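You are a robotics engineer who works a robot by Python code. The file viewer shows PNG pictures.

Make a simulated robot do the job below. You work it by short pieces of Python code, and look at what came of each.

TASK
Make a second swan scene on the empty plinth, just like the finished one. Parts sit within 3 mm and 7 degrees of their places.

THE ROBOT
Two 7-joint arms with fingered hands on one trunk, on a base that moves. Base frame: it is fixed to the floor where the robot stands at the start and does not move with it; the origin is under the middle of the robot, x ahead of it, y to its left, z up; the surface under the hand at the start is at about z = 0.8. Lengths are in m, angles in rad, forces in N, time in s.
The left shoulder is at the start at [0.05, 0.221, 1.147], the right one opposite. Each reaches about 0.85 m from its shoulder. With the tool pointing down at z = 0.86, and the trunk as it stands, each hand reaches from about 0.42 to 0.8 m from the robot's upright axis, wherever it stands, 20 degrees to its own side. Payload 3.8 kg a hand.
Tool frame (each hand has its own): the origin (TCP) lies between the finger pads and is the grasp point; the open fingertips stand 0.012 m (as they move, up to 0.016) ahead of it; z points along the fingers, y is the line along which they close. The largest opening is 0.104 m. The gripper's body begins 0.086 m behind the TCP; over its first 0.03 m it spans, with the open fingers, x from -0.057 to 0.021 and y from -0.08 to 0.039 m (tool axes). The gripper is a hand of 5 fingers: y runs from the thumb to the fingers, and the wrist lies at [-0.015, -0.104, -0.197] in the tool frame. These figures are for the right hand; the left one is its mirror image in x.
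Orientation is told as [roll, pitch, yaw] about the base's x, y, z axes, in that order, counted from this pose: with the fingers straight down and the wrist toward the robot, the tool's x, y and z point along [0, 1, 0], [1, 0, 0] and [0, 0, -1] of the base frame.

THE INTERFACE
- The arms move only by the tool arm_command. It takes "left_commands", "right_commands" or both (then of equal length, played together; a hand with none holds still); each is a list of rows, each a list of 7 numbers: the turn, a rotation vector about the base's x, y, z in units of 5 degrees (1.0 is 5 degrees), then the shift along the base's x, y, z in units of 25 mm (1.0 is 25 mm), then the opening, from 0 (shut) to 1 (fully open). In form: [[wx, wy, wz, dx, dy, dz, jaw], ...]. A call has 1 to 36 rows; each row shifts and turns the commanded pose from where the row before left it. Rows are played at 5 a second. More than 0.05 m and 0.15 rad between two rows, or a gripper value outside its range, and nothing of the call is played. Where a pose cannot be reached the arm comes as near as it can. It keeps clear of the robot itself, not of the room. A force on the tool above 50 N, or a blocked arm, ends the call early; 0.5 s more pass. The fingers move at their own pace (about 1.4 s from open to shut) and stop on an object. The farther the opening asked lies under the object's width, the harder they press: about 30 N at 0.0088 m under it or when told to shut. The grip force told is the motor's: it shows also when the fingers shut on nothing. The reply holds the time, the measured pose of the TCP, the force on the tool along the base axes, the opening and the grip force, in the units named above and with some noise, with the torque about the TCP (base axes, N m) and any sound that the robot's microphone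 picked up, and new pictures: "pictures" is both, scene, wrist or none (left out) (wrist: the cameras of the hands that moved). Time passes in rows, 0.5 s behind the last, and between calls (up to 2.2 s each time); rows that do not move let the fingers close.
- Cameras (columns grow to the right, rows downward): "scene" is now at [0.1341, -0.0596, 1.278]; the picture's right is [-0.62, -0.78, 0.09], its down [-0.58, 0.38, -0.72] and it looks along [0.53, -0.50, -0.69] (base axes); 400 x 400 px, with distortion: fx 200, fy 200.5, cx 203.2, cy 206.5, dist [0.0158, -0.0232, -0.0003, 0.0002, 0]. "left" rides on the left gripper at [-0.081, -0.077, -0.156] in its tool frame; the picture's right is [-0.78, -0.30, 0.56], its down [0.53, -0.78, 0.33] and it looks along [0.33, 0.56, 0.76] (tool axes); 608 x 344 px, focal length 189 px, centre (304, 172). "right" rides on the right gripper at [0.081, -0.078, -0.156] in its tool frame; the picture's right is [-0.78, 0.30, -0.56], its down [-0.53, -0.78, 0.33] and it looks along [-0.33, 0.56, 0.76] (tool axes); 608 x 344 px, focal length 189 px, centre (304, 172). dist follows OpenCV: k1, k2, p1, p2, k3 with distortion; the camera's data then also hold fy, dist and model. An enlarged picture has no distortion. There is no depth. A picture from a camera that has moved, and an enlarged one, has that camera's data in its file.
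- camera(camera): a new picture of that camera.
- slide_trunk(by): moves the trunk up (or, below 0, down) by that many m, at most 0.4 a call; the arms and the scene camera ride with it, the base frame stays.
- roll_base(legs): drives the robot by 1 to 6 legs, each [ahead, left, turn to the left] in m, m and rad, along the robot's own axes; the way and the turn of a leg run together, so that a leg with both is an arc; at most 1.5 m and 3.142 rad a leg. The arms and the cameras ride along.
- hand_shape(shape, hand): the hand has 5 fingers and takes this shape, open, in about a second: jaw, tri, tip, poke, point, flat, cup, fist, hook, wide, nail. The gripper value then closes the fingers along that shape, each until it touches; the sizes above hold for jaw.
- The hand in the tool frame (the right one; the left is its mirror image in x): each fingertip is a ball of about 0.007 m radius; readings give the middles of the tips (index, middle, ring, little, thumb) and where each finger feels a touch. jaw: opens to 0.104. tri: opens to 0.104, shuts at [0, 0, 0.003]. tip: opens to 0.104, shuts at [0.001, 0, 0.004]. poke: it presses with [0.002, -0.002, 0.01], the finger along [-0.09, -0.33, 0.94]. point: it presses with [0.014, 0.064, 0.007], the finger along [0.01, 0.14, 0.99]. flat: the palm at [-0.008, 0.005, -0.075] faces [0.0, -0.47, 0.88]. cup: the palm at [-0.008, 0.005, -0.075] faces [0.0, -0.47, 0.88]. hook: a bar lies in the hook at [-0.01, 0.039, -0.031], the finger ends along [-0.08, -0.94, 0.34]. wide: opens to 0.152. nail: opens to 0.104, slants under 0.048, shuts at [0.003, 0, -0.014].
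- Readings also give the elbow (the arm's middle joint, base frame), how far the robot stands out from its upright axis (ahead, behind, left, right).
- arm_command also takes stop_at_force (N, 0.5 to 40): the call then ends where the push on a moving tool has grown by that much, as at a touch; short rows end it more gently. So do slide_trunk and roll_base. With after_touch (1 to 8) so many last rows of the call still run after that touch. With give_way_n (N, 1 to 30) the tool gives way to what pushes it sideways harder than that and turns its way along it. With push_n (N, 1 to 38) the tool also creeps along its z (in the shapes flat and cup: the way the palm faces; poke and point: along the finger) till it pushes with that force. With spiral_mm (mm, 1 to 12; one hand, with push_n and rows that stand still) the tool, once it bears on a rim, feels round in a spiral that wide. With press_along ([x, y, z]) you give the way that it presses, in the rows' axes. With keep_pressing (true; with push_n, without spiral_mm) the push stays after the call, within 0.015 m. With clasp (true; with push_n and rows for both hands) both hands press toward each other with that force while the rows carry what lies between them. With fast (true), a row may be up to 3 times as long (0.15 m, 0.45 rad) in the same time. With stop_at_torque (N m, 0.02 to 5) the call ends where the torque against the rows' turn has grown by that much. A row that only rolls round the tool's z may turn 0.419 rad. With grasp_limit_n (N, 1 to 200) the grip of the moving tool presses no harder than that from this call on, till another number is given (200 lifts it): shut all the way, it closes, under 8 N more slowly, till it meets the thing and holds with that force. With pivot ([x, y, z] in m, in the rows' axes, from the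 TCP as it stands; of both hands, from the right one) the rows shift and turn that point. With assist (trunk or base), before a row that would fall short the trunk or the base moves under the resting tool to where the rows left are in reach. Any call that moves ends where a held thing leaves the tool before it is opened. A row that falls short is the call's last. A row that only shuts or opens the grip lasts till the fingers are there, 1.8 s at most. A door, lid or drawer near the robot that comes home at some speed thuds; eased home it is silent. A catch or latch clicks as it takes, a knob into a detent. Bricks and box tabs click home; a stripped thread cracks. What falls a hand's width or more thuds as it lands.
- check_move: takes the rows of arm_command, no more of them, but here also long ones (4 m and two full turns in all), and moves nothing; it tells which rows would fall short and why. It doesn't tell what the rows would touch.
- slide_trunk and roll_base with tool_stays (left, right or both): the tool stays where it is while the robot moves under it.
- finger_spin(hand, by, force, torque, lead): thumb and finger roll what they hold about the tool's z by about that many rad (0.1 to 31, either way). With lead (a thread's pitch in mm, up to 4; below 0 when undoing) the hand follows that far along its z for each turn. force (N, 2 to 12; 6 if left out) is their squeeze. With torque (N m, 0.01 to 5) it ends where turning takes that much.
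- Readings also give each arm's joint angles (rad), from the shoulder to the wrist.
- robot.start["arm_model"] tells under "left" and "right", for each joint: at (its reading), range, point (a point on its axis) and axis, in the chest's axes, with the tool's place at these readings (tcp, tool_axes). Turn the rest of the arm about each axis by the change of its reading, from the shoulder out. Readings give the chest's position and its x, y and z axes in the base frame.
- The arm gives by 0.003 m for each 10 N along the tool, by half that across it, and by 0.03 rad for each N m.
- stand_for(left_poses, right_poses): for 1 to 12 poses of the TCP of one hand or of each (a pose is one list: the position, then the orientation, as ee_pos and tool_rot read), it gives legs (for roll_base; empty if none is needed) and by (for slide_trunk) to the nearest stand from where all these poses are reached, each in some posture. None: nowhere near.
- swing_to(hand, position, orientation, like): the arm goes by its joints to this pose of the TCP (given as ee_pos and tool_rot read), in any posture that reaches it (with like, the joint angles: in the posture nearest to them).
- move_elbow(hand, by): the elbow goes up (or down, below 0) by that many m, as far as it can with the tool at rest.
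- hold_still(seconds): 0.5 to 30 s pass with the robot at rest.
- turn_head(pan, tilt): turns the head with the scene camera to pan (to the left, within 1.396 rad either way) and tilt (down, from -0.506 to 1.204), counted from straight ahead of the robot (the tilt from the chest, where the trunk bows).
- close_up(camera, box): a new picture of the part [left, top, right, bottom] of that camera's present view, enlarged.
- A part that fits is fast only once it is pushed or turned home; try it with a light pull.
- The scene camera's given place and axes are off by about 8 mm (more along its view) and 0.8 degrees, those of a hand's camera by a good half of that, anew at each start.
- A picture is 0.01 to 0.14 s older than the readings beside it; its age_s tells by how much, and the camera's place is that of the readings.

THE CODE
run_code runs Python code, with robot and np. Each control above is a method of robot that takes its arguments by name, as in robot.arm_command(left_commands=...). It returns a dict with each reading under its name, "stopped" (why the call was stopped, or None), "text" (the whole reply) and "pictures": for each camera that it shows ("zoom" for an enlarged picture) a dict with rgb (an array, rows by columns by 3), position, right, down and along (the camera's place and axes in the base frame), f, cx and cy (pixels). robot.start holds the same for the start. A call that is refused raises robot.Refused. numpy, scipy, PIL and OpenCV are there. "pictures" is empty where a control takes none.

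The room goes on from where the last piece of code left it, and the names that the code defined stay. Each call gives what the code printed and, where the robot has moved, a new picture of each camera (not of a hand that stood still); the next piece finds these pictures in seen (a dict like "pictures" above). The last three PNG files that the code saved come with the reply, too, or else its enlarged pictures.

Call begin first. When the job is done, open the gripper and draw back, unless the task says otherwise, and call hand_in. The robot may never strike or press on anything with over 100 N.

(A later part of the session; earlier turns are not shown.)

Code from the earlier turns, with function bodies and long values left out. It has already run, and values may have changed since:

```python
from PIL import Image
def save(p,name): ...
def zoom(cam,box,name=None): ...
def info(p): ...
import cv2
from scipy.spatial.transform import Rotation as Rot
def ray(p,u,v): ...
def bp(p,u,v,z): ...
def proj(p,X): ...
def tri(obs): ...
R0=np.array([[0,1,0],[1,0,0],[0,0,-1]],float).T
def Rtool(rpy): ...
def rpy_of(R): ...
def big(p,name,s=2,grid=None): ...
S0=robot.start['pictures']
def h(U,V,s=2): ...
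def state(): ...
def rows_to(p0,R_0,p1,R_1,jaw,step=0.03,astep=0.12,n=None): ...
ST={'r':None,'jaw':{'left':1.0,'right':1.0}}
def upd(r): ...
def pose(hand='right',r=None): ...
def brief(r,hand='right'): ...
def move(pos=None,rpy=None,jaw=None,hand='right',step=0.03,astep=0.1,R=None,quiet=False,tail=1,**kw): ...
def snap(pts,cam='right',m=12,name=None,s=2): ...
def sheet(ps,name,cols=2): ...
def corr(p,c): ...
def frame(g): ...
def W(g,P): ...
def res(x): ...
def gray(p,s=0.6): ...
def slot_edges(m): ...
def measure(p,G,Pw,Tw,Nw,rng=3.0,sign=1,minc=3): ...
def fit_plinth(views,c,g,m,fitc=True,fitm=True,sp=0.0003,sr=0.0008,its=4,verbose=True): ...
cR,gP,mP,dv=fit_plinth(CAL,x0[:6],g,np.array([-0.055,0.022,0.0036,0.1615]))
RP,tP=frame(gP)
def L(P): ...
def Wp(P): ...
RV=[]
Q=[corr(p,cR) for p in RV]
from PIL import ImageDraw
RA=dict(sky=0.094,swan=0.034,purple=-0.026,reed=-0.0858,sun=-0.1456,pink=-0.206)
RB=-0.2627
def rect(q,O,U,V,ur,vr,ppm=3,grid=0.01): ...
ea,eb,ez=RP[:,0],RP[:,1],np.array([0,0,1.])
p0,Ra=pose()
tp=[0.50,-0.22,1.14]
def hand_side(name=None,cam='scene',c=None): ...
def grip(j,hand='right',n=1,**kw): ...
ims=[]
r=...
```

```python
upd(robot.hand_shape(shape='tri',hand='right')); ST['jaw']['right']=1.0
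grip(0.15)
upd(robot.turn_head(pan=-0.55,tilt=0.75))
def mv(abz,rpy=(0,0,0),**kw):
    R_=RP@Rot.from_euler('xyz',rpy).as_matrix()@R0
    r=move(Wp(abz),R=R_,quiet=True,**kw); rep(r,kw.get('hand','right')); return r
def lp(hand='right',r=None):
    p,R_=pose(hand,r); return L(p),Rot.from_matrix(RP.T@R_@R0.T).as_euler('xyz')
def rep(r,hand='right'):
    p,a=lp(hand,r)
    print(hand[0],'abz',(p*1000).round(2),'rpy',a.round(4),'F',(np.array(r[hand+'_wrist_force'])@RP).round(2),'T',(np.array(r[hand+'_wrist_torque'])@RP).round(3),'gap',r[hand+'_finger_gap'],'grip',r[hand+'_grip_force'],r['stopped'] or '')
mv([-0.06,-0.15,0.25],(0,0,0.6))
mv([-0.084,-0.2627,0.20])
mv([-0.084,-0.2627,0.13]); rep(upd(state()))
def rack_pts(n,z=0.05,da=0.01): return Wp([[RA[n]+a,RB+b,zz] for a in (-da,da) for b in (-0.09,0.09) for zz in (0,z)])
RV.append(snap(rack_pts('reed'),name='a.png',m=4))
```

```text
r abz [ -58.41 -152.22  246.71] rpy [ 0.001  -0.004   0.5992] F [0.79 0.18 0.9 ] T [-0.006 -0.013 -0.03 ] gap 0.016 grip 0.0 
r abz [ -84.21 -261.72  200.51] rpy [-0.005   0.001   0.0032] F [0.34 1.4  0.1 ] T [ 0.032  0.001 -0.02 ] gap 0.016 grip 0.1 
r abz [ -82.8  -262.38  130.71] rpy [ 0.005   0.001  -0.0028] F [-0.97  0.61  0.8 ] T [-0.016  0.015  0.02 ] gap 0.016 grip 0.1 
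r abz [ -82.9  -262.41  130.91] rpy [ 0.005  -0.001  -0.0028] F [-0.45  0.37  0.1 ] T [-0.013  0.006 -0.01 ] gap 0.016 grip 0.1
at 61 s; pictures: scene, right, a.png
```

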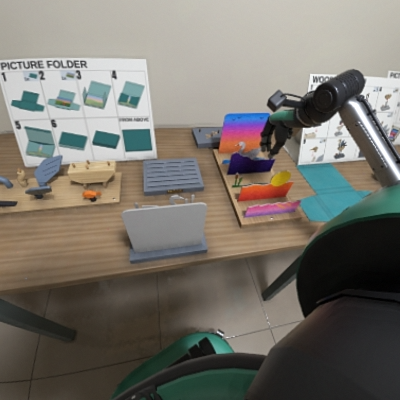

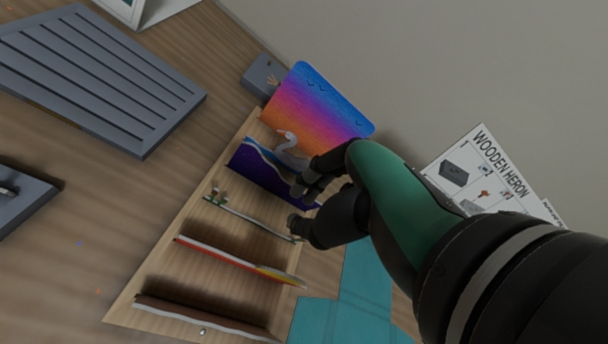

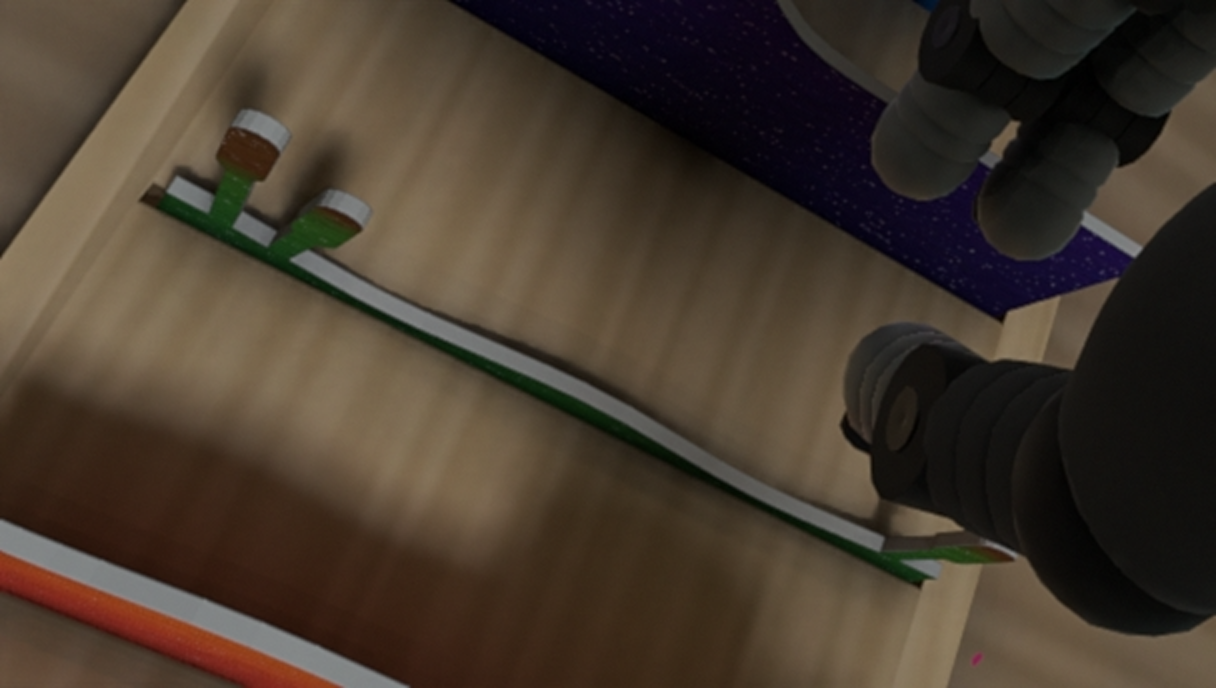

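```python
q=corr(RV[-1],cR); print(L(q['position']))
i1=rect(q,Wp([RA['reed'],RB,0]),-eb,ea,(-0.09,0.09),(-0.01,0.02),ppm=8,grid=0.005)
i2=rect(q,Wp([RA['reed'],RB,0]),-eb,ez,(-0.09,0.09),(-0.005,0.03),ppm=8,grid=0.005)
i3=rect(Q[1],Wp([RA['reed'],RB,0]),-eb,ez,(-0.09,0.09),(-0.005,0.03),ppm=8,grid=0.005)
Image.fromarray(np.vstack([i1,i2,i3])).save('a.png')
def step(d=(0,0,0),w=(0,0,0),n=1,tail=1,hand='right',jaw=None,quiet=False,**kw):
    "d in mm and w in rad, in the plinth's axes"
    if jaw is None: jaw=ST['jaw'][hand]
    dw=RP@np.array(d,float)/1000; ww=RP@np.array(w,float)
    rows=[list(np.degrees(ww/n)/5)+list(dw/n/0.025)+[jaw]]*n+[[0,0,0,0,0,0,jaw]]*tail
    r=robot.arm_command(**{hand+'_commands':rows},**kw); upd(r); ST['jaw'][hand]=jaw
    if not quiet: rep(r,hand)
    return r
for k in range(5): step((-0.3,0,0))
for k in range(5): step((0.3,0,0))
for k in range(3): step(w=(0,0,0.002))
for k in range(3): step(w=(0,0,-0.002))
```

```text
[-0.1626 -0.1807  0.2904]
r abz [ -83.76 -263.26  131.01] rpy [ 0.005  -0.001  -0.0028] F [ 0.29 -0.21 -0.6 ] T [ 0.003  0.022 -0.03 ] gap 0.016 grip 0.0 
r abz [ -83.89 -263.2   130.91] rpy [ 0.005  -0.001  -0.0028] F [0.32 0.01 0.1 ] T [ 0.003 -0.009  0.01 ] gap 0.016 grip 0.1 
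r abz [ -83.83 -263.92  130.31] rpy [ 0.005  -0.001  -0.0028] F [-0.22  0.03  0.1 ] T [-0.029  0.021  0.01 ] gap 0.016 grip 0.1 
r abz [ -83.93 -263.96  130.21] rpy [ 0.005  -0.001  -0.0028] F [ 0.03 -0.09 -0.3 ] T [ 0.013 -0.006 -0.01 ] gap 0.016 grip 0.1 
r abz [ -86.8  -264.26  130.31] rpy [ 0.004   0.     -0.0038] F [0.69 0.15 0.1 ] T [ 0.013 -0.006 -0.02 ] gap 0.016 grip 0.0 
r abz [ -87.   -263.7   130.31] rpy [ 0.003   0.002  -0.0018] F [ 0.59 -0.74 -0.1 ] T [-0.003  0.009  0.01 ] gap 0.016 grip 0.1 
r abz [ -85.19 -263.99  131.81] rpy [ 0.003   0.002  -0.0018] F [-0.03  0.09  0.5 ] T [-0.007  0.019  0.02 ] gap 0.016 grip 0.0 
r abz [ -84.97 -264.02  131.51] rpy [ 0.003   0.     -0.0018] F [-0.25 -0.2   0.3 ] T [-0.019 -0.007 -0.01 ] gap 0.016 grip 0.1 
r abz [ -84.97 -264.02  131.51] rpy [ 0.003   0.     -0.0018] F [-0.14  0.38  0.6 ] T [-0.003 -0.022  0.   ] gap 0.016 grip 0.2 
r abz [ -83.89 -264.05  130.31] rpy [ 0.003   0.002  -0.0018] F [-0.38 -0.99 -0.3 ] T [-0.017  0.047  0.02 ] gap 0.016 grip 0.1 
r abz [ -83.8  -264.02  130.41] rpy [ 0.003   0.     -0.0018] F [0.39 0.68 0.1 ] T [-0.026  0.012  0.03 ] gap 0.016 grip 0.0 
r abz [ -83.46 -264.64  130.81] rpy [0.002  0.001  0.0042] F [-1.   0.7  0.5] T [-0.015 -0.016  0.01 ] gap 0.016 grip 0.0 
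r abz [ -83.5  -264.55  131.61] rpy [0.004  0.001  0.0052] F [-0.54  0.02 -0.6 ] T [0.009 0.003 0.   ] gap 0.016 grip 0.0 
r abz [ -83.59 -264.58  131.41] rpy [0.004  0.003  0.0052] F [ 0.54 -0.02  0.  ] T [ 0.02  -0.025 -0.02 ] gap 0.016 grip 0.1 
r abz [ -83.41 -264.51  131.21] rpy [0.004  0.003  0.0052] F [0.49 0.39 0.1 ] T [-0.009 -0.003 -0.01 ] gap 0.016 grip 0.0 
r abz [ -83.05 -264.6   131.21] rpy [ 0.003   0.001  -0.0038] F [-0.05 -0.44 -0.5 ] T [ 0.006  0.013 -0.07 ] gap 0.016 grip 0.0
at 70 s; pictures: scene, a.png
```

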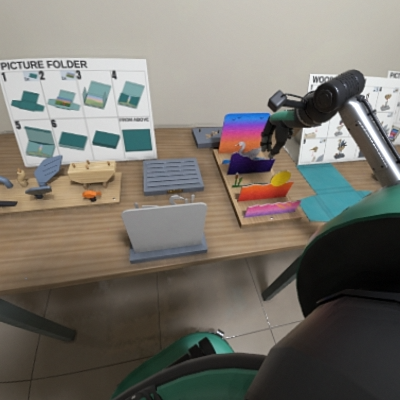

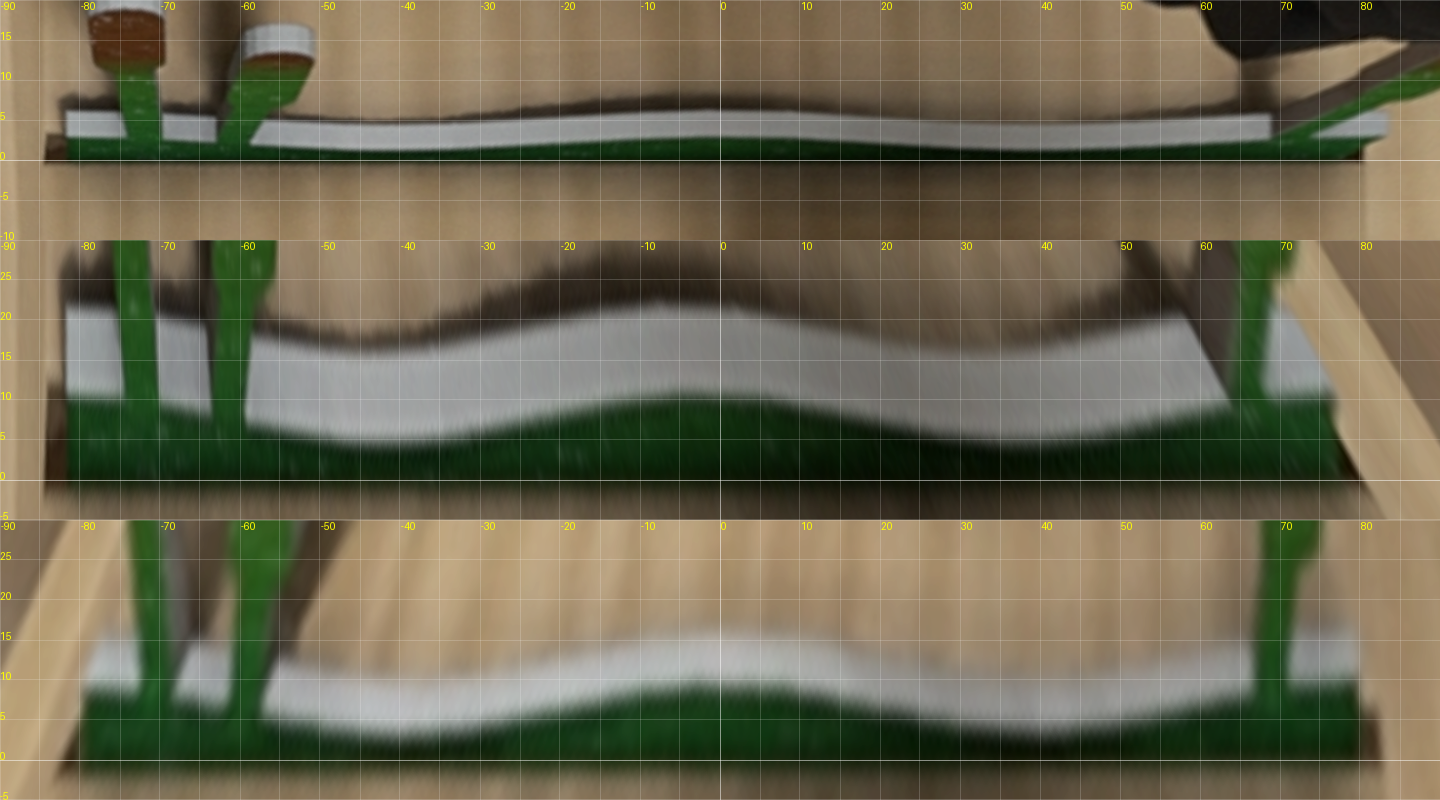

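```python
def zz(): return zoom('right',[190,170,320,250])
def track(pa,pb,uv):
    ga=cv2.cvtColor(np.asarray(pa['rgb']).astype(np.uint8),cv2.COLOR_RGB2GRAY); gb=cv2.cvtColor(np.asarray(pb['rgb']).astype(np.uint8),cv2.COLOR_RGB2GRAY)
    n,s_,e=cv2.calcOpticalFlowPyrLK(ga,gb,np.array(uv,np.float32).reshape(-1,1,2),None,winSize=(25,25),maxLevel=3)
    return n.reshape(-1,2)
za=zz(); qa=corr(za,cR)
Pf=Wp([[RA['reed']+0.001,RB+0.082,0],[RA['reed']+0.001,RB-0.079,0]]); uv0=proj(qa,Pf)
log=[]
for d in [(0,0,0)]*2+[(0.5,0,0)]*6+[(-0.5,0,0)]*6+[(0,0,-1)]*5+[(0,0,1)]*5:
    r=step(d,quiet=True); zb=zz(); qb=corr(zb,cR); uv=track(za,zb,uv0)
    e=[(L(bp(qb,*u,tP[2]))-L(P))[:2]*1000 for u,P in zip(uv,Pf)]
    p,a=lp(); print(d,(p*1000).round(2),a.round(4),'img-err',np.round(e[0],2),np.round(e[1],2),np.array(r['right_joint angles']))
```

```text
(0, 0, 0) [ -83.02 -264.69  131.31] [ 0.004   0.001  -0.0038] img-err [-0.04  0.07] [-0.06 -0.02] [-0.175  0.969  0.672  2.108  0.888 -1.494  0.426]
(0, 0, 0) [ -83.05 -264.6   131.21] [ 0.004   0.001  -0.0038] img-err [-0.03  0.11] [-0.02 -0.18] [-0.175  0.969  0.672  2.108  0.888 -1.494  0.426]
(0.5, 0, 0) [ -83.05 -264.6   131.21] [ 0.004   0.001  -0.0038] img-err [-0.03  0.09] [-0.03 -0.08] [-0.175  0.969  0.672  2.108  0.888 -1.494  0.426]
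(0.5, 0, 0) [ -83.05 -264.6   131.21] [ 0.004   0.001  -0.0038] img-err [ 0.01 -0.  ] [ 0.01 -0.18] [-0.175  0.969  0.672  2.108  0.888 -1.494  0.426]
(0.5, 0, 0) [ -83.05 -264.6   131.21] [ 0.004   0.001  -0.0038] img-err [-0.03  0.07] [-0.04 -0.  ] [-0.175  0.969  0.672  2.108  0.888 -1.494  0.426]
(0.5, 0, 0) [ -81.93 -266.21  130.91] [ 0.004   0.001  -0.0038] img-err [-0.24  0.17] [-0.14  0.19] [-0.171  0.972  0.668  2.103  0.89  -1.492  0.428]
(0.5, 0, 0) [ -82.51 -264.93  131.01] [ 0.004   0.001  -0.0038] img-err [-0.02 -0.98] [ 0.04 -1.41] [-0.169  0.974  0.665  2.1    0.89  -1.491  0.428]
(0.5, 0, 0) [ -82.6  -264.96  131.11] [ 0.004   0.001  -0.0038] img-err [-0.03 -0.86] [ 0.07 -1.83] [-0.169  0.974  0.665  2.101  0.89  -1.491  0.428]
(-0.5, 0, 0) [ -82.6  -264.96  131.11] [ 0.004   0.001  -0.0038] img-err [-0.03 -0.93] [ 0.05 -1.43] [-0.169  0.974  0.665  2.101  0.89  -1.491  0.428]
(-0.5, 0, 0) [ -82.6  -264.96  131.11] [ 0.004   0.001  -0.0038] img-err [-0.05 -0.97] [ 0.01 -1.26] [-0.169  0.974  0.665  2.101  0.89  -1.491  0.428]
(-0.5, 0, 0) [ -81.64 -265.25  129.61] [ 0.004   0.     -0.0038] img-err [-0.23 -0.29] [-0.18 -0.36] [-0.173  0.97   0.668  2.103  0.888 -1.492  0.428]
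(-0.5, 0, 0) [ -83.03 -264.37  130.21] [ 0.004   0.001  -0.0038] img-err [-0.24  0.31] [-0.13  0.58] [-0.175  0.969  0.67   2.107  0.888 -1.492  0.426]
(-0.5, 0, 0) [ -83.03 -264.37  130.21] [ 0.004   0.001  -0.0038] img-err [-0.25  0.35] [-0.16  0.74] [-0.175  0.969  0.67   2.107  0.888 -1.492  0.428]
(-0.5, 0, 0) [ -84.23 -264.6   130.31] [ 0.004   0.     -0.0038] img-err [0.13 0.02] [-0.01  0.07] [-0.176  0.967  0.672  2.11   0.888 -1.496  0.428]
(0, 0, -1) [ -84.47 -265.97  129.11] [ 0.003   0.     -0.0048] img-err [ 1.16 -0.17] [ 1.04 -0.23] [-0.178  0.963  0.674  2.108  0.887 -1.492  0.424]
(0, 0, -1) [ -84.28 -265.9   128.81] [ 0.003   0.001  -0.0038] img-err [ 1.09 -0.12] [ 0.95 -0.16] [-0.178  0.963  0.674  2.108  0.887 -1.492  0.422]
(0, 0, -1) [ -83.95 -265.35  127.01] [ 0.003   0.001  -0.0038] img-err [ 0.59 -1.31] [ 0.67 -1.52] [-0.18   0.962  0.67   2.108  0.883 -1.489  0.422]
(0, 0, -1) [ -84.   -263.77  125.61] [ 0.003   0.001  -0.0038] img-err [-0.59  1.15] [-0.28  0.97] [-0.182  0.96   0.668  2.112  0.881 -1.489  0.426]
(0, 0, -1) [ -83.87 -263.83  125.11] [ 0.003   0.001  -0.0038] img-err [-0.63  1.06] [-0.34  1.21] [-0.182  0.96   0.667  2.11   0.88  -1.487  0.426]
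(0, 0, 1) [ -83.59 -263.73  125.51] [ 0.003   0.001  -0.0038] img-err [-0.58  1.06] [-0.31  1.16] [-0.18   0.962  0.667  2.11   0.881 -1.487  0.426]
(0, 0, 1) [ -83.46 -263.79  126.11] [ 0.003   0.001  -0.0038] img-err [1.44 0.48] [ 1.59 -0.23] [-0.178  0.962  0.667  2.108  0.881 -1.489  0.426]
(0, 0, 1) [ -84.85 -264.93  128.61] [ 0.003  -0.001  -0.0038] img-err [0.52 0.06] [0.58 0.08] [-0.178  0.963  0.67   2.112  0.883 -1.492  0.426]
(0, 0, 1) [ -83.47 -265.49  130.51] [ 0.003  -0.001  -0.0038] img-err [-0.3   0.15] [-0.09 -0.06] [-0.176  0.965  0.674  2.11   0.887 -1.494  0.424]
(0, 0, 1) [ -83.38 -265.46  131.01] [ 0.003   0.001  -0.0038] img-err [-0.38  0.16] [-0.18  0.19] [-0.175  0.965  0.674  2.11   0.888 -1.496  0.424]
at 83 s; pictures: scene, 186_zoom.png, 188_zoom.png, 190_zoom.png
```

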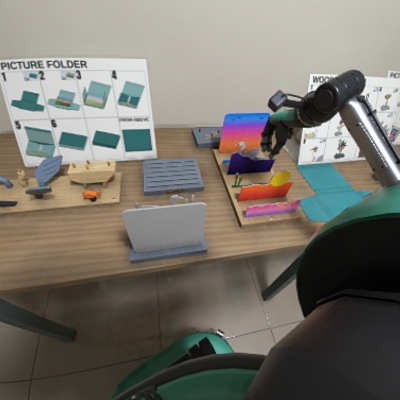

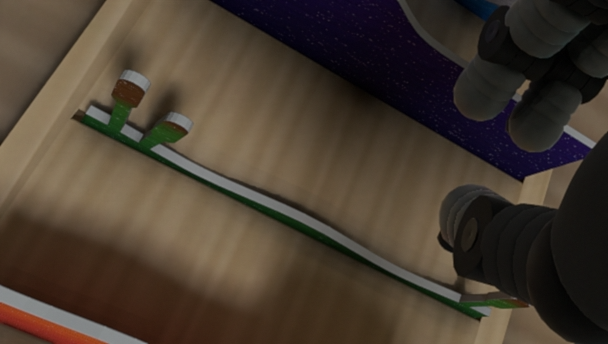

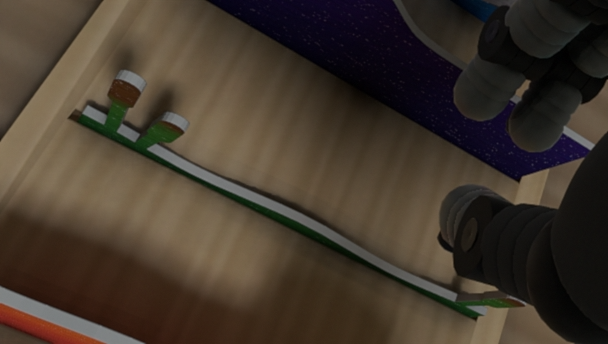

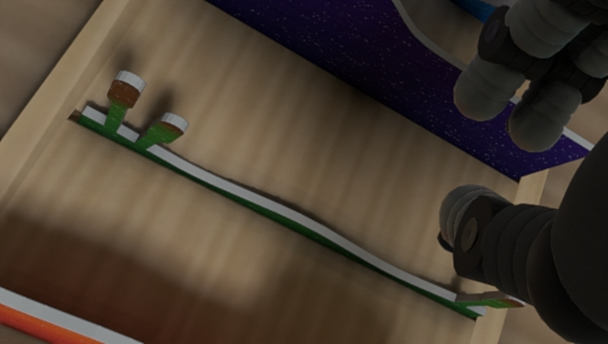

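```python
def seq(ds,hand='right',jaw=None,quiet=False,**kw):
    "list of (da,db,dz[,wa,wb,wz]) rows; mm and rad in plinth axes"
    if jaw is None: jaw=ST['jaw'][hand]
    rows=[]
    for d in ds:
        d=list(d)+[0]*(6-len(d))
        rows.append(list(np.degrees(RP@np.array(d[3:6],float))/5)+list(RP@np.array(d[:3],float)/25)+[jaw])
    r=robot.arm_command(**{hand+'_commands':rows},**kw); upd(r); ST['jaw'][hand]=jaw
    if not quiet: rep(r,hand)
    return r
za=zz(); qa=corr(za,cR); uv0=proj(qa,Pf)
tot=np.zeros(3)
for d in [(0,0,0)]*3+[(0.3,0,0)]*6+[(-0.3,0,0)]*6+[(0,0.3,0)]*4:
    tot+=d
    r=seq([(d[0],d[1],8),(0,0,0),(0,0,-8),(0,0,0)],quiet=True); zb=zz(); uv=track(za,zb,uv0)
    e=[-(L(bp(qa,*u,tP[2]))-L(P))[:2]*1000 for u,P in zip(uv,Pf)]
    p,a=lp(); print(tot.round(2),(p*1000).round(2),a.round(4),'img-move',np.round(e[0],2),np.round(e[1],2))
```

```text
[0. 0. 0.] [ -83.21 -266.78  130.61] [ 0.003   0.001  -0.0038] img-move [ 0.44 -0.03] [0.46 0.25]
[0. 0. 0.] [ -83.94 -265.67  129.81] [ 0.003   0.001  -0.0038] img-move [-0.64  0.23] [-0.69  0.54]
[0. 0. 0.] [ -84.93 -265.28  132.51] [ 0.003   0.001  -0.0038] img-move [-1.    0.54] [-0.94  0.13]
[0.3 0.  0. ] [ -83.58 -264.04  131.71] [ 0.003   0.001  -0.0038] img-move [0.43 1.3 ] [0.51 0.93]
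[0.6 0.  0. ] [ -83.47 -264.32  131.61] [ 0.003   0.001  -0.0038] img-move [0.51 1.13] [0.58 0.82]
[0.9 0.  0. ] [ -82.64 -264.87  130.01] [ 0.003   0.001  -0.0038] img-move [1.75 0.65] [1.9  0.14]
[1.2 0.  0. ] [ -83.11 -265.04  130.41] [ 0.003   0.001  -0.0038] img-move [1.49 0.52] [ 1.58 -0.1 ]
[1.5 0.  0. ] [ -82.53 -265.15  129.91] [ 0.003   0.001  -0.0038] img-move [1.85 0.45] [1.98 0.01]
[1.8 0.  0. ] [ -83.17 -264.85  129.81] [ 0.003   0.001  -0.0038] img-move [1.22 0.62] [1.31 0.39]
[1.5 0.  0. ] [ -82.14 -264.48  129.31] [ 0.003   0.001  -0.0038] img-move [1.28 0.65] [1.35 0.77]
[1.2 0.  0. ] [ -82.27 -264.42  131.91] [ 0.003   0.001  -0.0038] img-move [1.52 0.87] [1.63 0.51]
[0.9 0.  0. ] [ -83.06 -264.28  129.81] [ 0.003   0.001  -0.0038] img-move [1.39 0.93] [1.46 0.81]
[0.6 0.  0. ] [ -83.5  -264.55  130.61] [ 0.003  -0.001  -0.0038] img-move [0.14 0.69] [0.15 0.38]
[0.3 0.  0. ] [ -83.35 -264.07  130.71] [ 0.003   0.001  -0.0038] img-move [0.2  0.86] [0.31 0.75]
[-0.  0.  0.] [ -84.57 -264.83  130.61] [ 0.003   0.001  -0.0038] img-move [-0.51  1.41] [-0.4   0.86]
[-0.   0.3  0. ] [ -84.13 -264.56  130.61] [ 0.003   0.001  -0.0038] img-move [0.16 1.36] [0.25 1.23]
[-0.   0.6  0. ] [ -83.07 -263.96  131.91] [ 0.003   0.001  -0.0038] img-move [0.63 1.4 ] [0.75 0.5 ]
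[-0.   0.9  0. ] [ -85.11 -263.64  132.01] [ 0.003  -0.001  -0.0038] img-move [-0.71  1.85] [-0.63  1.48]
[-0.   1.2  0. ] [ -83.48 -264.01  130.21] [ 0.003   0.001  -0.0038] img-move [-0.36  2.03] [-0.3   1.96]
at 102 s; pictures: scene, 226_zoom.png, 228_zoom.png, 230_zoom.png
```

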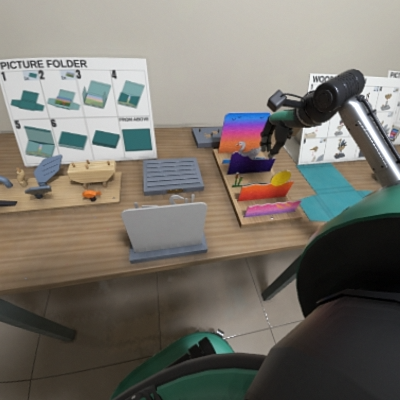

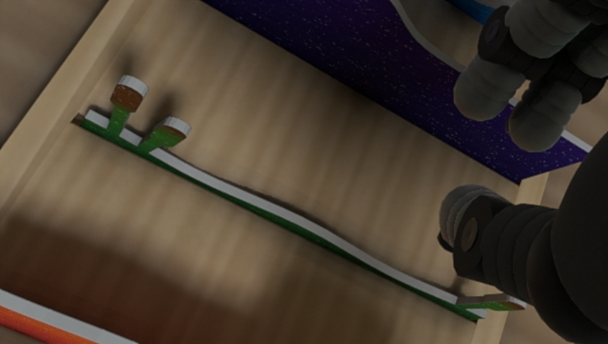

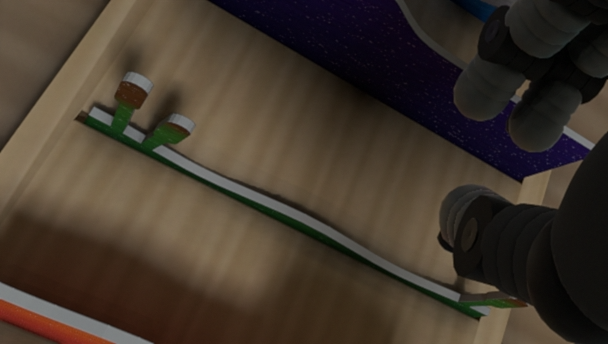

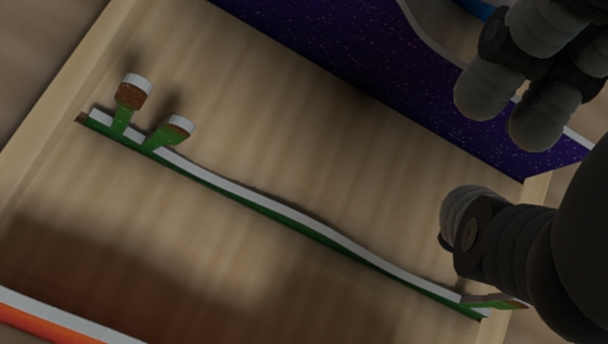

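```python
def goto(abz,rpy=None,hand='right',stepmm=20,tail=2,**kw):
    "relative move so that the measured pose comes to abz (mm, plinth frame)"
    p,a=lp(hand); d=np.array(abz,float)-p*1000
    w=np.zeros(3)
    if rpy is not None: w=Rot.from_matrix(Rot.from_euler('xyz',rpy).as_matrix()@Rot.from_euler('xyz',a).as_matrix().T).as_rotvec()
    n=int(max(1,np.ceil(np.linalg.norm(d)/stepmm),np.ceil(np.linalg.norm(w)/0.08)))
    return seq([list(d/n)+list(w/n)]*n+[(0,0,0)]*tail,hand=hand,**kw)
goto((-84,-262,60),(0,0,0.002),stop_at_force=4)
goto((-84,-262,24),(0,0,0.002),stop_at_force=3)
a=zoom('right',[190,140,380,290],'a.png'); big(a,'a.png')
b=zoom('scene',[215,90,315,210],'b.png'); big(b,'b.png')
```

```text
r abz [ -83.55 -261.48   58.81] rpy [0.003  0.003  0.0042] F [ 0.38 -0.18  0.4 ] T [0.   0.   0.02] gap 0.016 grip 0.0 
r abz [ -84.51 -262.36   24.51] rpy [-0.007   0.003   0.0062] F [ 1.56 -0.18 -0.3 ] T [-0.02   0.025 -0.01 ] gap 0.016 grip 0.0
at 107 s; pictures: scene, right, a.png, b.png
```

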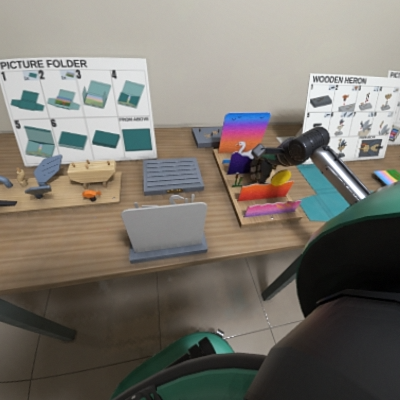

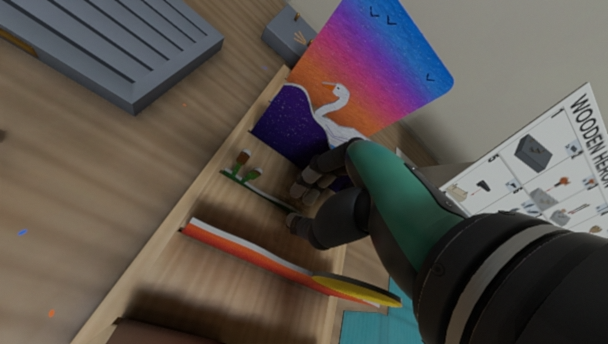

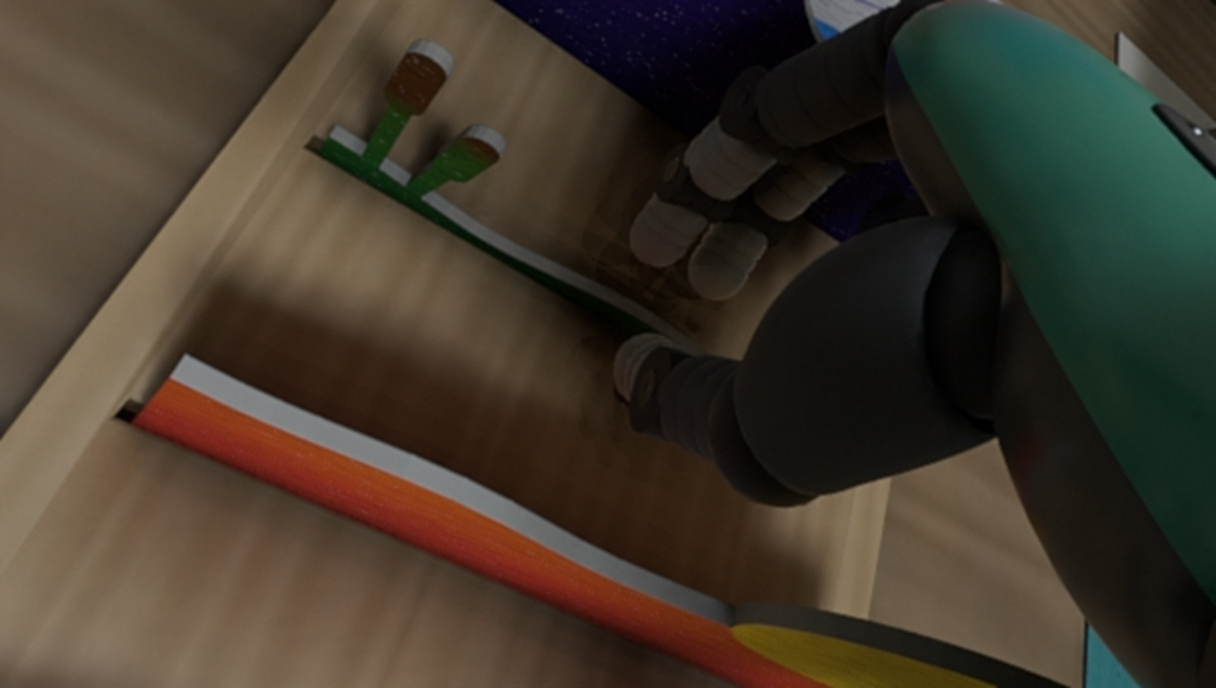

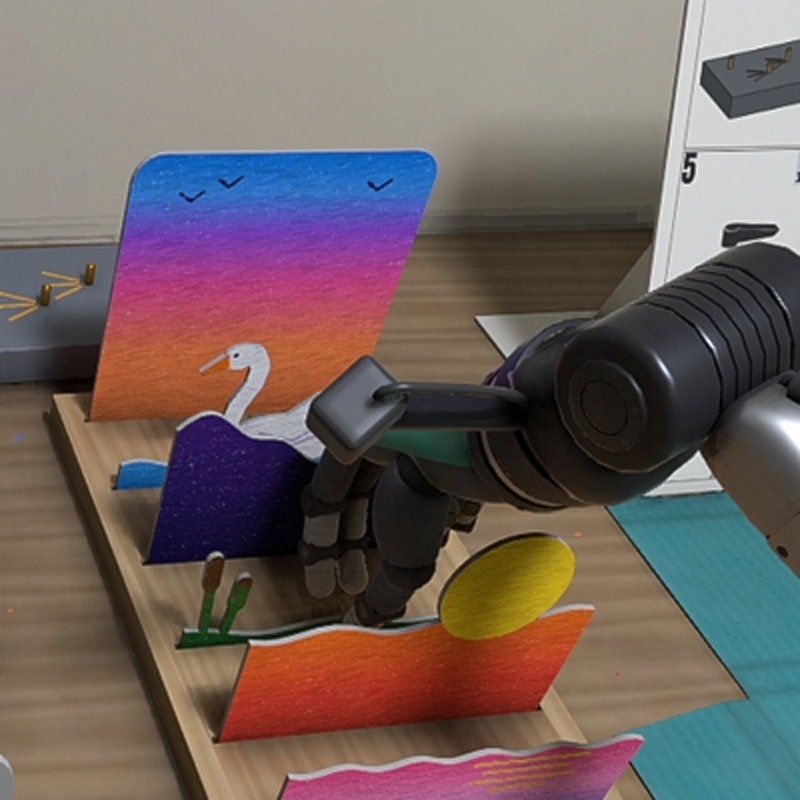

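```python
print(ST['r']['right_elbow'], L(ST['r']['right_elbow']))
def meanF(t=1.0,hand='right'):
    r=upd(robot.hold_still(seconds=t)); rep(r,hand); return r
meanF()
r=seq([(0,0,-1.5)]*11,stop_at_force=2.5); print(r['text'][:400])
meanF()
a=zoom('right',[200,150,340,250],'a.png'); big(a,'a.png')
```

```text
[0.0009, -0.4483, 0.9696] [-0.4905 -0.3789  0.1507]
r abz [ -84.45 -262.23   24.71] rpy [-0.007   0.003   0.0062] F [ 0.28  0.1  -1.  ] T [ 0.003 -0.009 -0.04 ] gap 0.016 grip 0.0 
r abz [ -84.08 -260.92   13.51] rpy [-0.007   0.003   0.0062] F [-0.25 -0.2   0.7 ] T [ 0.074 -0.026 -0.02 ] gap 0.0166 grip 0.1 stopped in row 10 (right hand): the force on the tool changed by as much as was asked; the commanded pose now lies on the row's line, as far along as the tool got
time_s: 110.8
left_ee_pos: [0.4501, 0.1719, 1.0998]
left_tool_rot: [0.001, 0.001, 0.0]
left_wrist_force: [0.5, -0.7, 0.2]
left_wrist_torque: [0.03, 0.0, 0.01]
left_finger_gap: 0.1038
left_grip_force: 0.1
left_shape: jaw
left_fingertips: [[-0.0059, 0.0582, 0.0029], [0.0108, 0.0593, 0.0032], [0.0281, 0.0594, 0.0003], [0.0429, 0.0571, -0.0193], [-0.0004, -0.0592, 0.0026]]
left_joint angles: [1.611, 1
r abz [ -85.31 -263.08   14.81] rpy [-0.006   0.003   0.0072] F [ 1.39 -0.02  1.9 ] T [0.018 0.038 0.   ] gap 0.0137 grip 0.1
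at 112 s; pictures: scene, right, a.png
```

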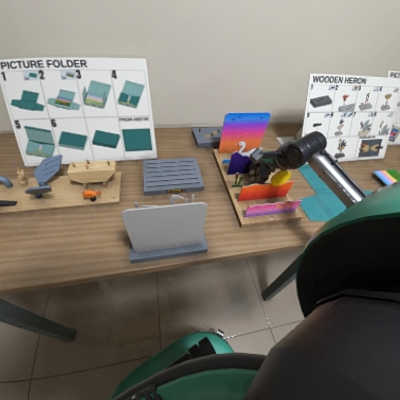

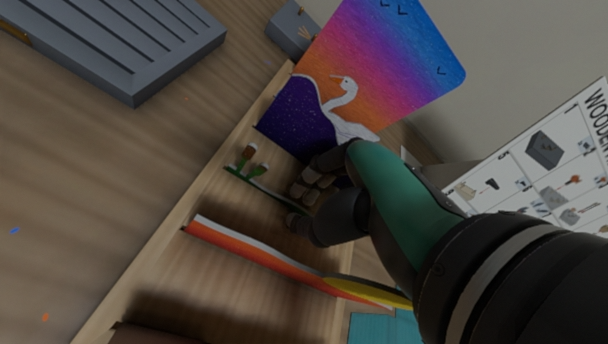

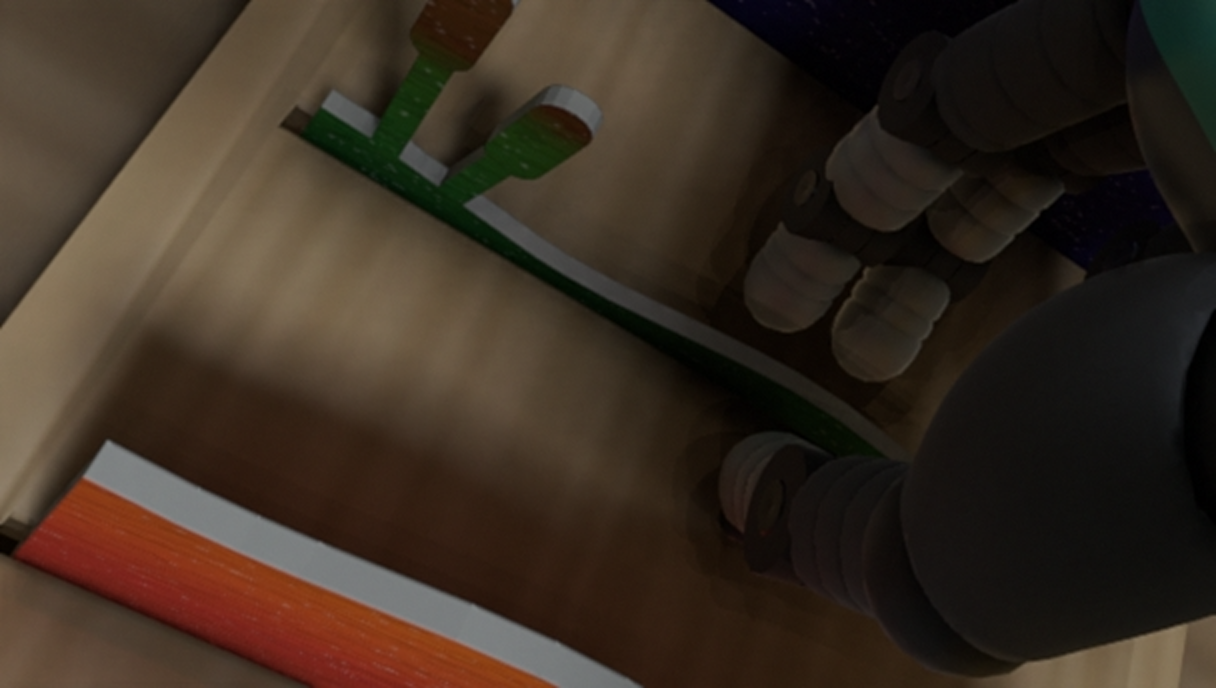

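```python
def txt(r,keys=('right',)):
    print('\n'.join(l for l in r['text'].split('\n') if not l.startswith(('left','chest','stands','trunk','head','robot x'))))
txt(ST['r'])
r=meanF(2); txt(r)
```

```text
time_s: 111.8
right_ee_pos: [0.4212, -0.4785, 0.8337]
right_tool_rot: [-0.006, 0.003, -0.343]
right_wrist_force: [1.3, -0.5, 1.9]
right_mean force: [0.36, -0.04, 1.52]
right_wrist_torque: [0.03, 0.03, 0.0]
right_finger_gap: 0.0137
right_grip_force: 0.1
right_shape: tri
right_fingertips: [[0.0092, 0.0137, 0.0039], [-0.0088, 0.0149, 0.0046], [-0.0254, -0.0069, -0.0546], [-0.0358, -0.0078, -0.0614], [0.0001, -0.0151, 0.0034]]
right_touch: [-, -, -, -, [0.0044, -0.0186, 0.0123]]
right_joint angles: [-0.284, 0.829, 0.506, 2.042, 0.7, -1.227, 0.4]
right_elbow: [-0.0015, -0.4462, 0.9681]
r abz [ -85.18 -263.14   14.41] rpy [-0.006   0.001   0.0072] F [ 0.79 -0.14  0.7 ] T [-0.011 -0.057 -0.02 ] gap 0.0155 grip 0.1 
time_s: 113.8
right_ee_pos: [0.4213, -0.4786, 0.8333]
right_tool_rot: [-0.006, 0.001, -0.343]
right_wrist_force: [0.7, -0.4, 0.7]
right_mean force: [0.13, 0.03, 0.81]
right_wrist_torque: [-0.03, -0.05, -0.02]
right_finger_gap: 0.0155
right_grip_force: 0.1
right_shape: tri
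right_fingertips: [[0.0092, 0.0137, 0.0039], [-0.0088, 0.0149, 0.0046], [-0.0254, -0.0069, -0.0546], [-0.0368, -0.0087, -0.0604], [-0.0007, -0.0159, 0.0032]]
right_touch: [[0.0103, 0.015, 0.0114], -, -, -, -]
right_joint angles: [-0.284, 0.827, 0.506, 2.042, 0.698, -1.225, 0.4]
right_elbow: [-0.0015, -0.4462, 0.9681]
at 114 s; pictures: scene
```

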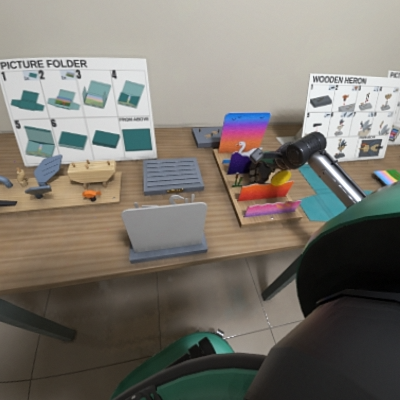

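```python
p,R_=pose(); c0=robot.camera(camera='right')['pictures']['right']
def cam_in_tool(c0,p,R_):
    return dict(position=R_.T@(c0['position']-p),right=R_.T@c0['right'],down=R_.T@c0['down'],along=R_.T@c0['along'])
print(cam_in_tool(c0,p,R_))
S=robot.start
CT=cam_in_tool(S0['right'],np.array(S['right_ee_pos']),Rtool(S['right_tool_rot'])); print(CT)
CT=corr(dict(CT),cR); print(CT)
def intool(z):
    q=dict(z); q.update({k:CT[k] for k in('position','right','down','along')}); return q
a=zoom('right',[210,150,330,240]); qt=intool(a)
ex,ey,ezt=np.eye(3)
i1=rect(qt,[0,0,0.012],-ex,ey,(-0.09,0.03),(-0.03,0.03),ppm=9,grid=0.005)
i2=rect(qt,[0,0,0.003],-ex,ey,(-0.09,0.03),(-0.03,0.03),ppm=9,grid=0.005)
Image.fromarray(np.clip(np.vstack([i1,i2])*1.4,0,255).astype(np.uint8)).save('a.png')
```

```text
{'position': array([ 0.0818, -0.0768, -0.1538]), 'right': array([-0.7762,  0.2967, -0.5562]), 'down': array([-0.5345, -0.7774,  0.3312]), 'along': array([-0.3343,  0.5545,  0.7622])}
{'position': array([ 0.081 , -0.078 , -0.1536]), 'right': array([-0.7775,  0.2958, -0.5551]), 'down': array([-0.5337, -0.7772,  0.3331]), 'along': array([-0.3328,  0.5552,  0.7621])}
{'position': array([ 0.0822, -0.079 , -0.1573]), 'right': array([-0.7767,  0.2866, -0.5609]), 'down': array([-0.5291, -0.78  ,  0.3341]), 'along': array([-0.3417,  0.5563,  0.7575])}
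at 114 s; pictures: a.png
```

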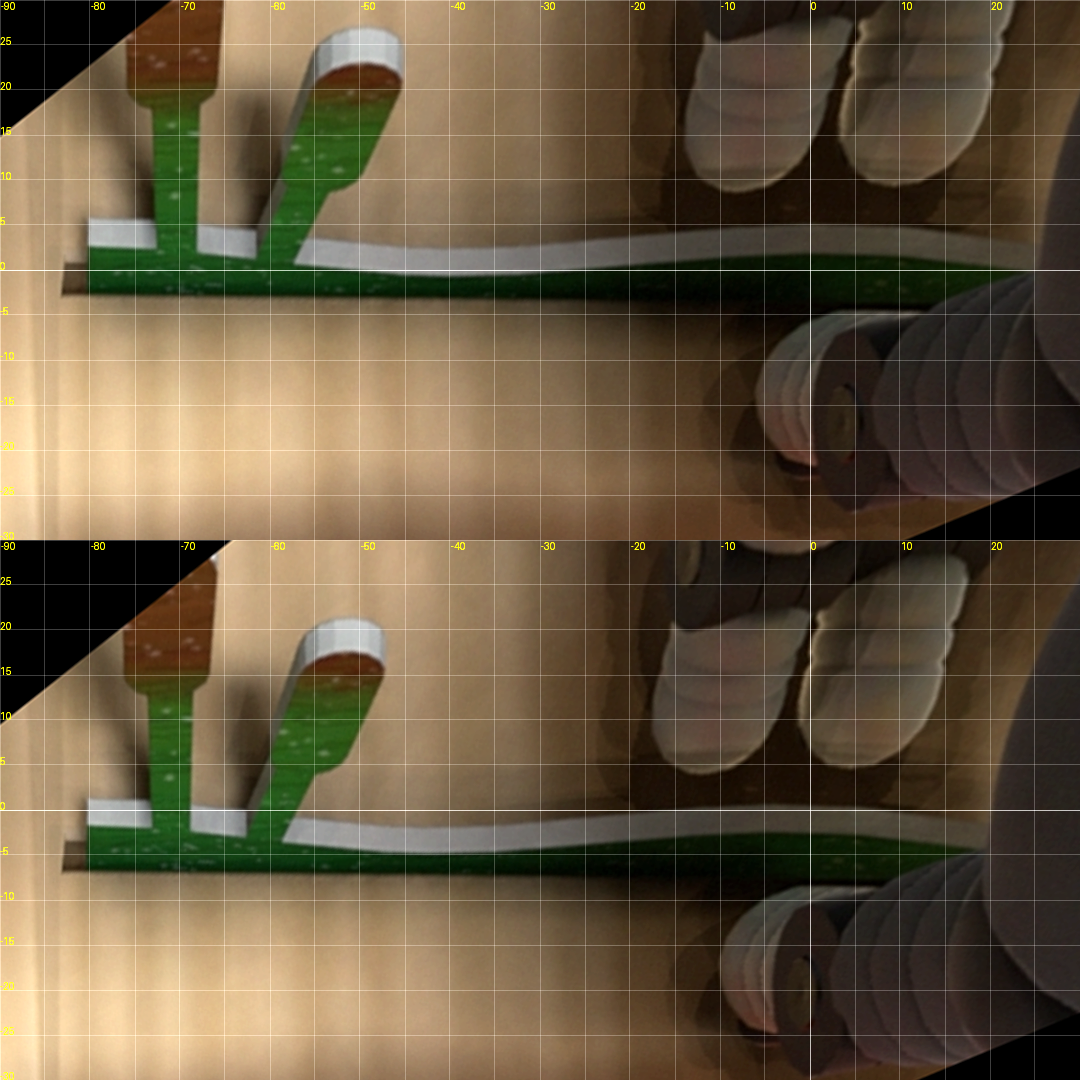

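```python
BOX=[205,150,345,260]
pre=zoom('right',BOX)
r=grip(0.0,n=3,grasp_limit_n=18); txt(r)
post=zoom('right',BOX); 
def bright(p,g=1.6): return np.clip(np.asarray(p['rgb'],float)*g,0,255).astype(np.uint8)
Image.fromarray(cv2.resize(np.vstack([bright(pre),bright(post)]),None,fx=1.6,fy=1.6,interpolation=cv2.INTER_CUBIC)).save('a.png')
```

```text
time_s: 114.9
right_ee_pos: [0.4217, -0.4786, 0.8333]
right_tool_rot: [-0.006, 0.001, -0.343]
right_wrist_force: [2.0, -0.2, 1.4]
right_mean force: [0.64, -0.45, 1.58]
right_wrist_torque: [0.0, -0.02, 0.02]
right_finger_gap: 0.0
right_grip_force: 18.0
right_shape: tri
right_fingertips: [[0.0082, 0.0065, 0.0047], [-0.0085, 0.0067, 0.0033], [-0.0251, -0.0067, -0.0569], [-0.0358, -0.0081, -0.0641], [0.0001, -0.0074, 0.002]]
right_touch: [[0.0081, 0.0018, 0.0062], [-0.0097, 0.0013, 0.0029], -, -, [-0.0002, -0.0019, 0.0025]]
right_joint angles: [-0.284, 0.827, 0.504, 2.042, 0.698, -1.225, 0.4]
right_elbow: [-0.0015, -0.4462, 0.9681]
right joints allow a turn about the tool's z of: [1.222, -3.316]
at 115 s; pictures: scene, right, a.png
```

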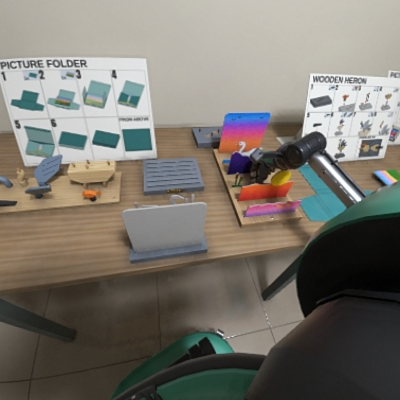

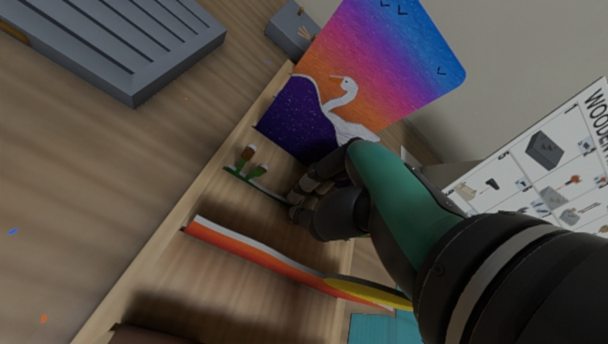

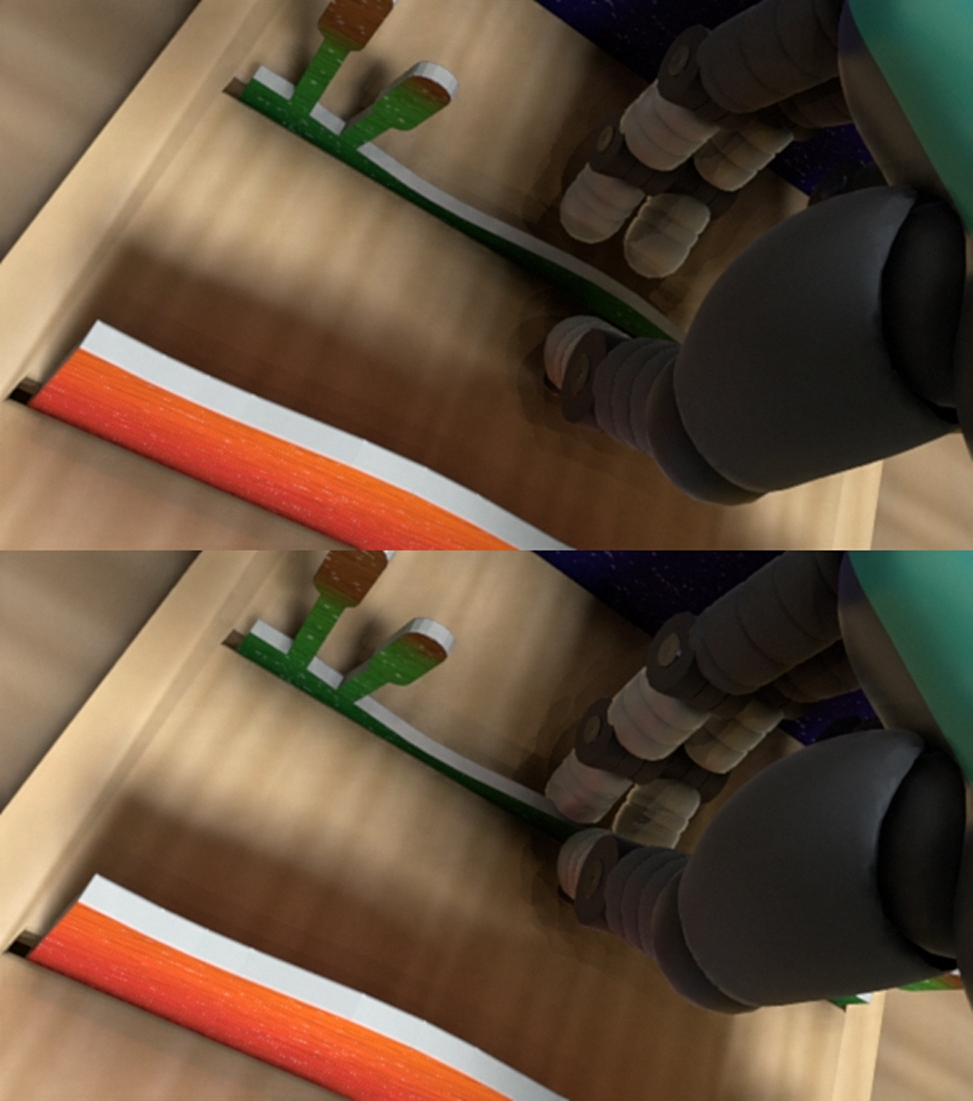

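```python
r=seq([(0,0,2)]*4+[(0,0,0)]*2,stop_at_force=10); print(r['right_touch'])
z1_=zoom('right',BOX)
r=seq([(0,0,3)]*5+[(0,0,0)]*3,stop_at_force=10); print(r['right_touch'])
z2_=zoom('right',BOX)
Image.fromarray(cv2.resize(np.vstack([bright(z1_),bright(z2_)]),None,fx=1.6,fy=1.6,interpolation=cv2.INTER_CUBIC)).save('a.png')
```

```text
r abz [ -84.12 -263.71   20.41] rpy [-0.006   0.001   0.0082] F [1.7 0.3 0.3] T [-0.003 -0.022  0.02 ] gap 0.0 grip 17.8 
[[0.0065, 0.001, 0.0039], [-0.009, 0.0018, 0.0035], None, None, [0.0004, -0.0019, 0.0015]]
r abz [ -84.68 -263.06   34.61] rpy [-0.006   0.003   0.0082] F [-0.18 -0.38 -0.3 ] T [-0.006 -0.013  0.02 ] gap 0.0 grip 17.9 
[[0.0074, 0.0006, 0.0046], [-0.0084, 0.001, 0.0028], None, None, [-0.0009, -0.0019, 0.0037]]
at 118 s; pictures: scene, right, a.png
```

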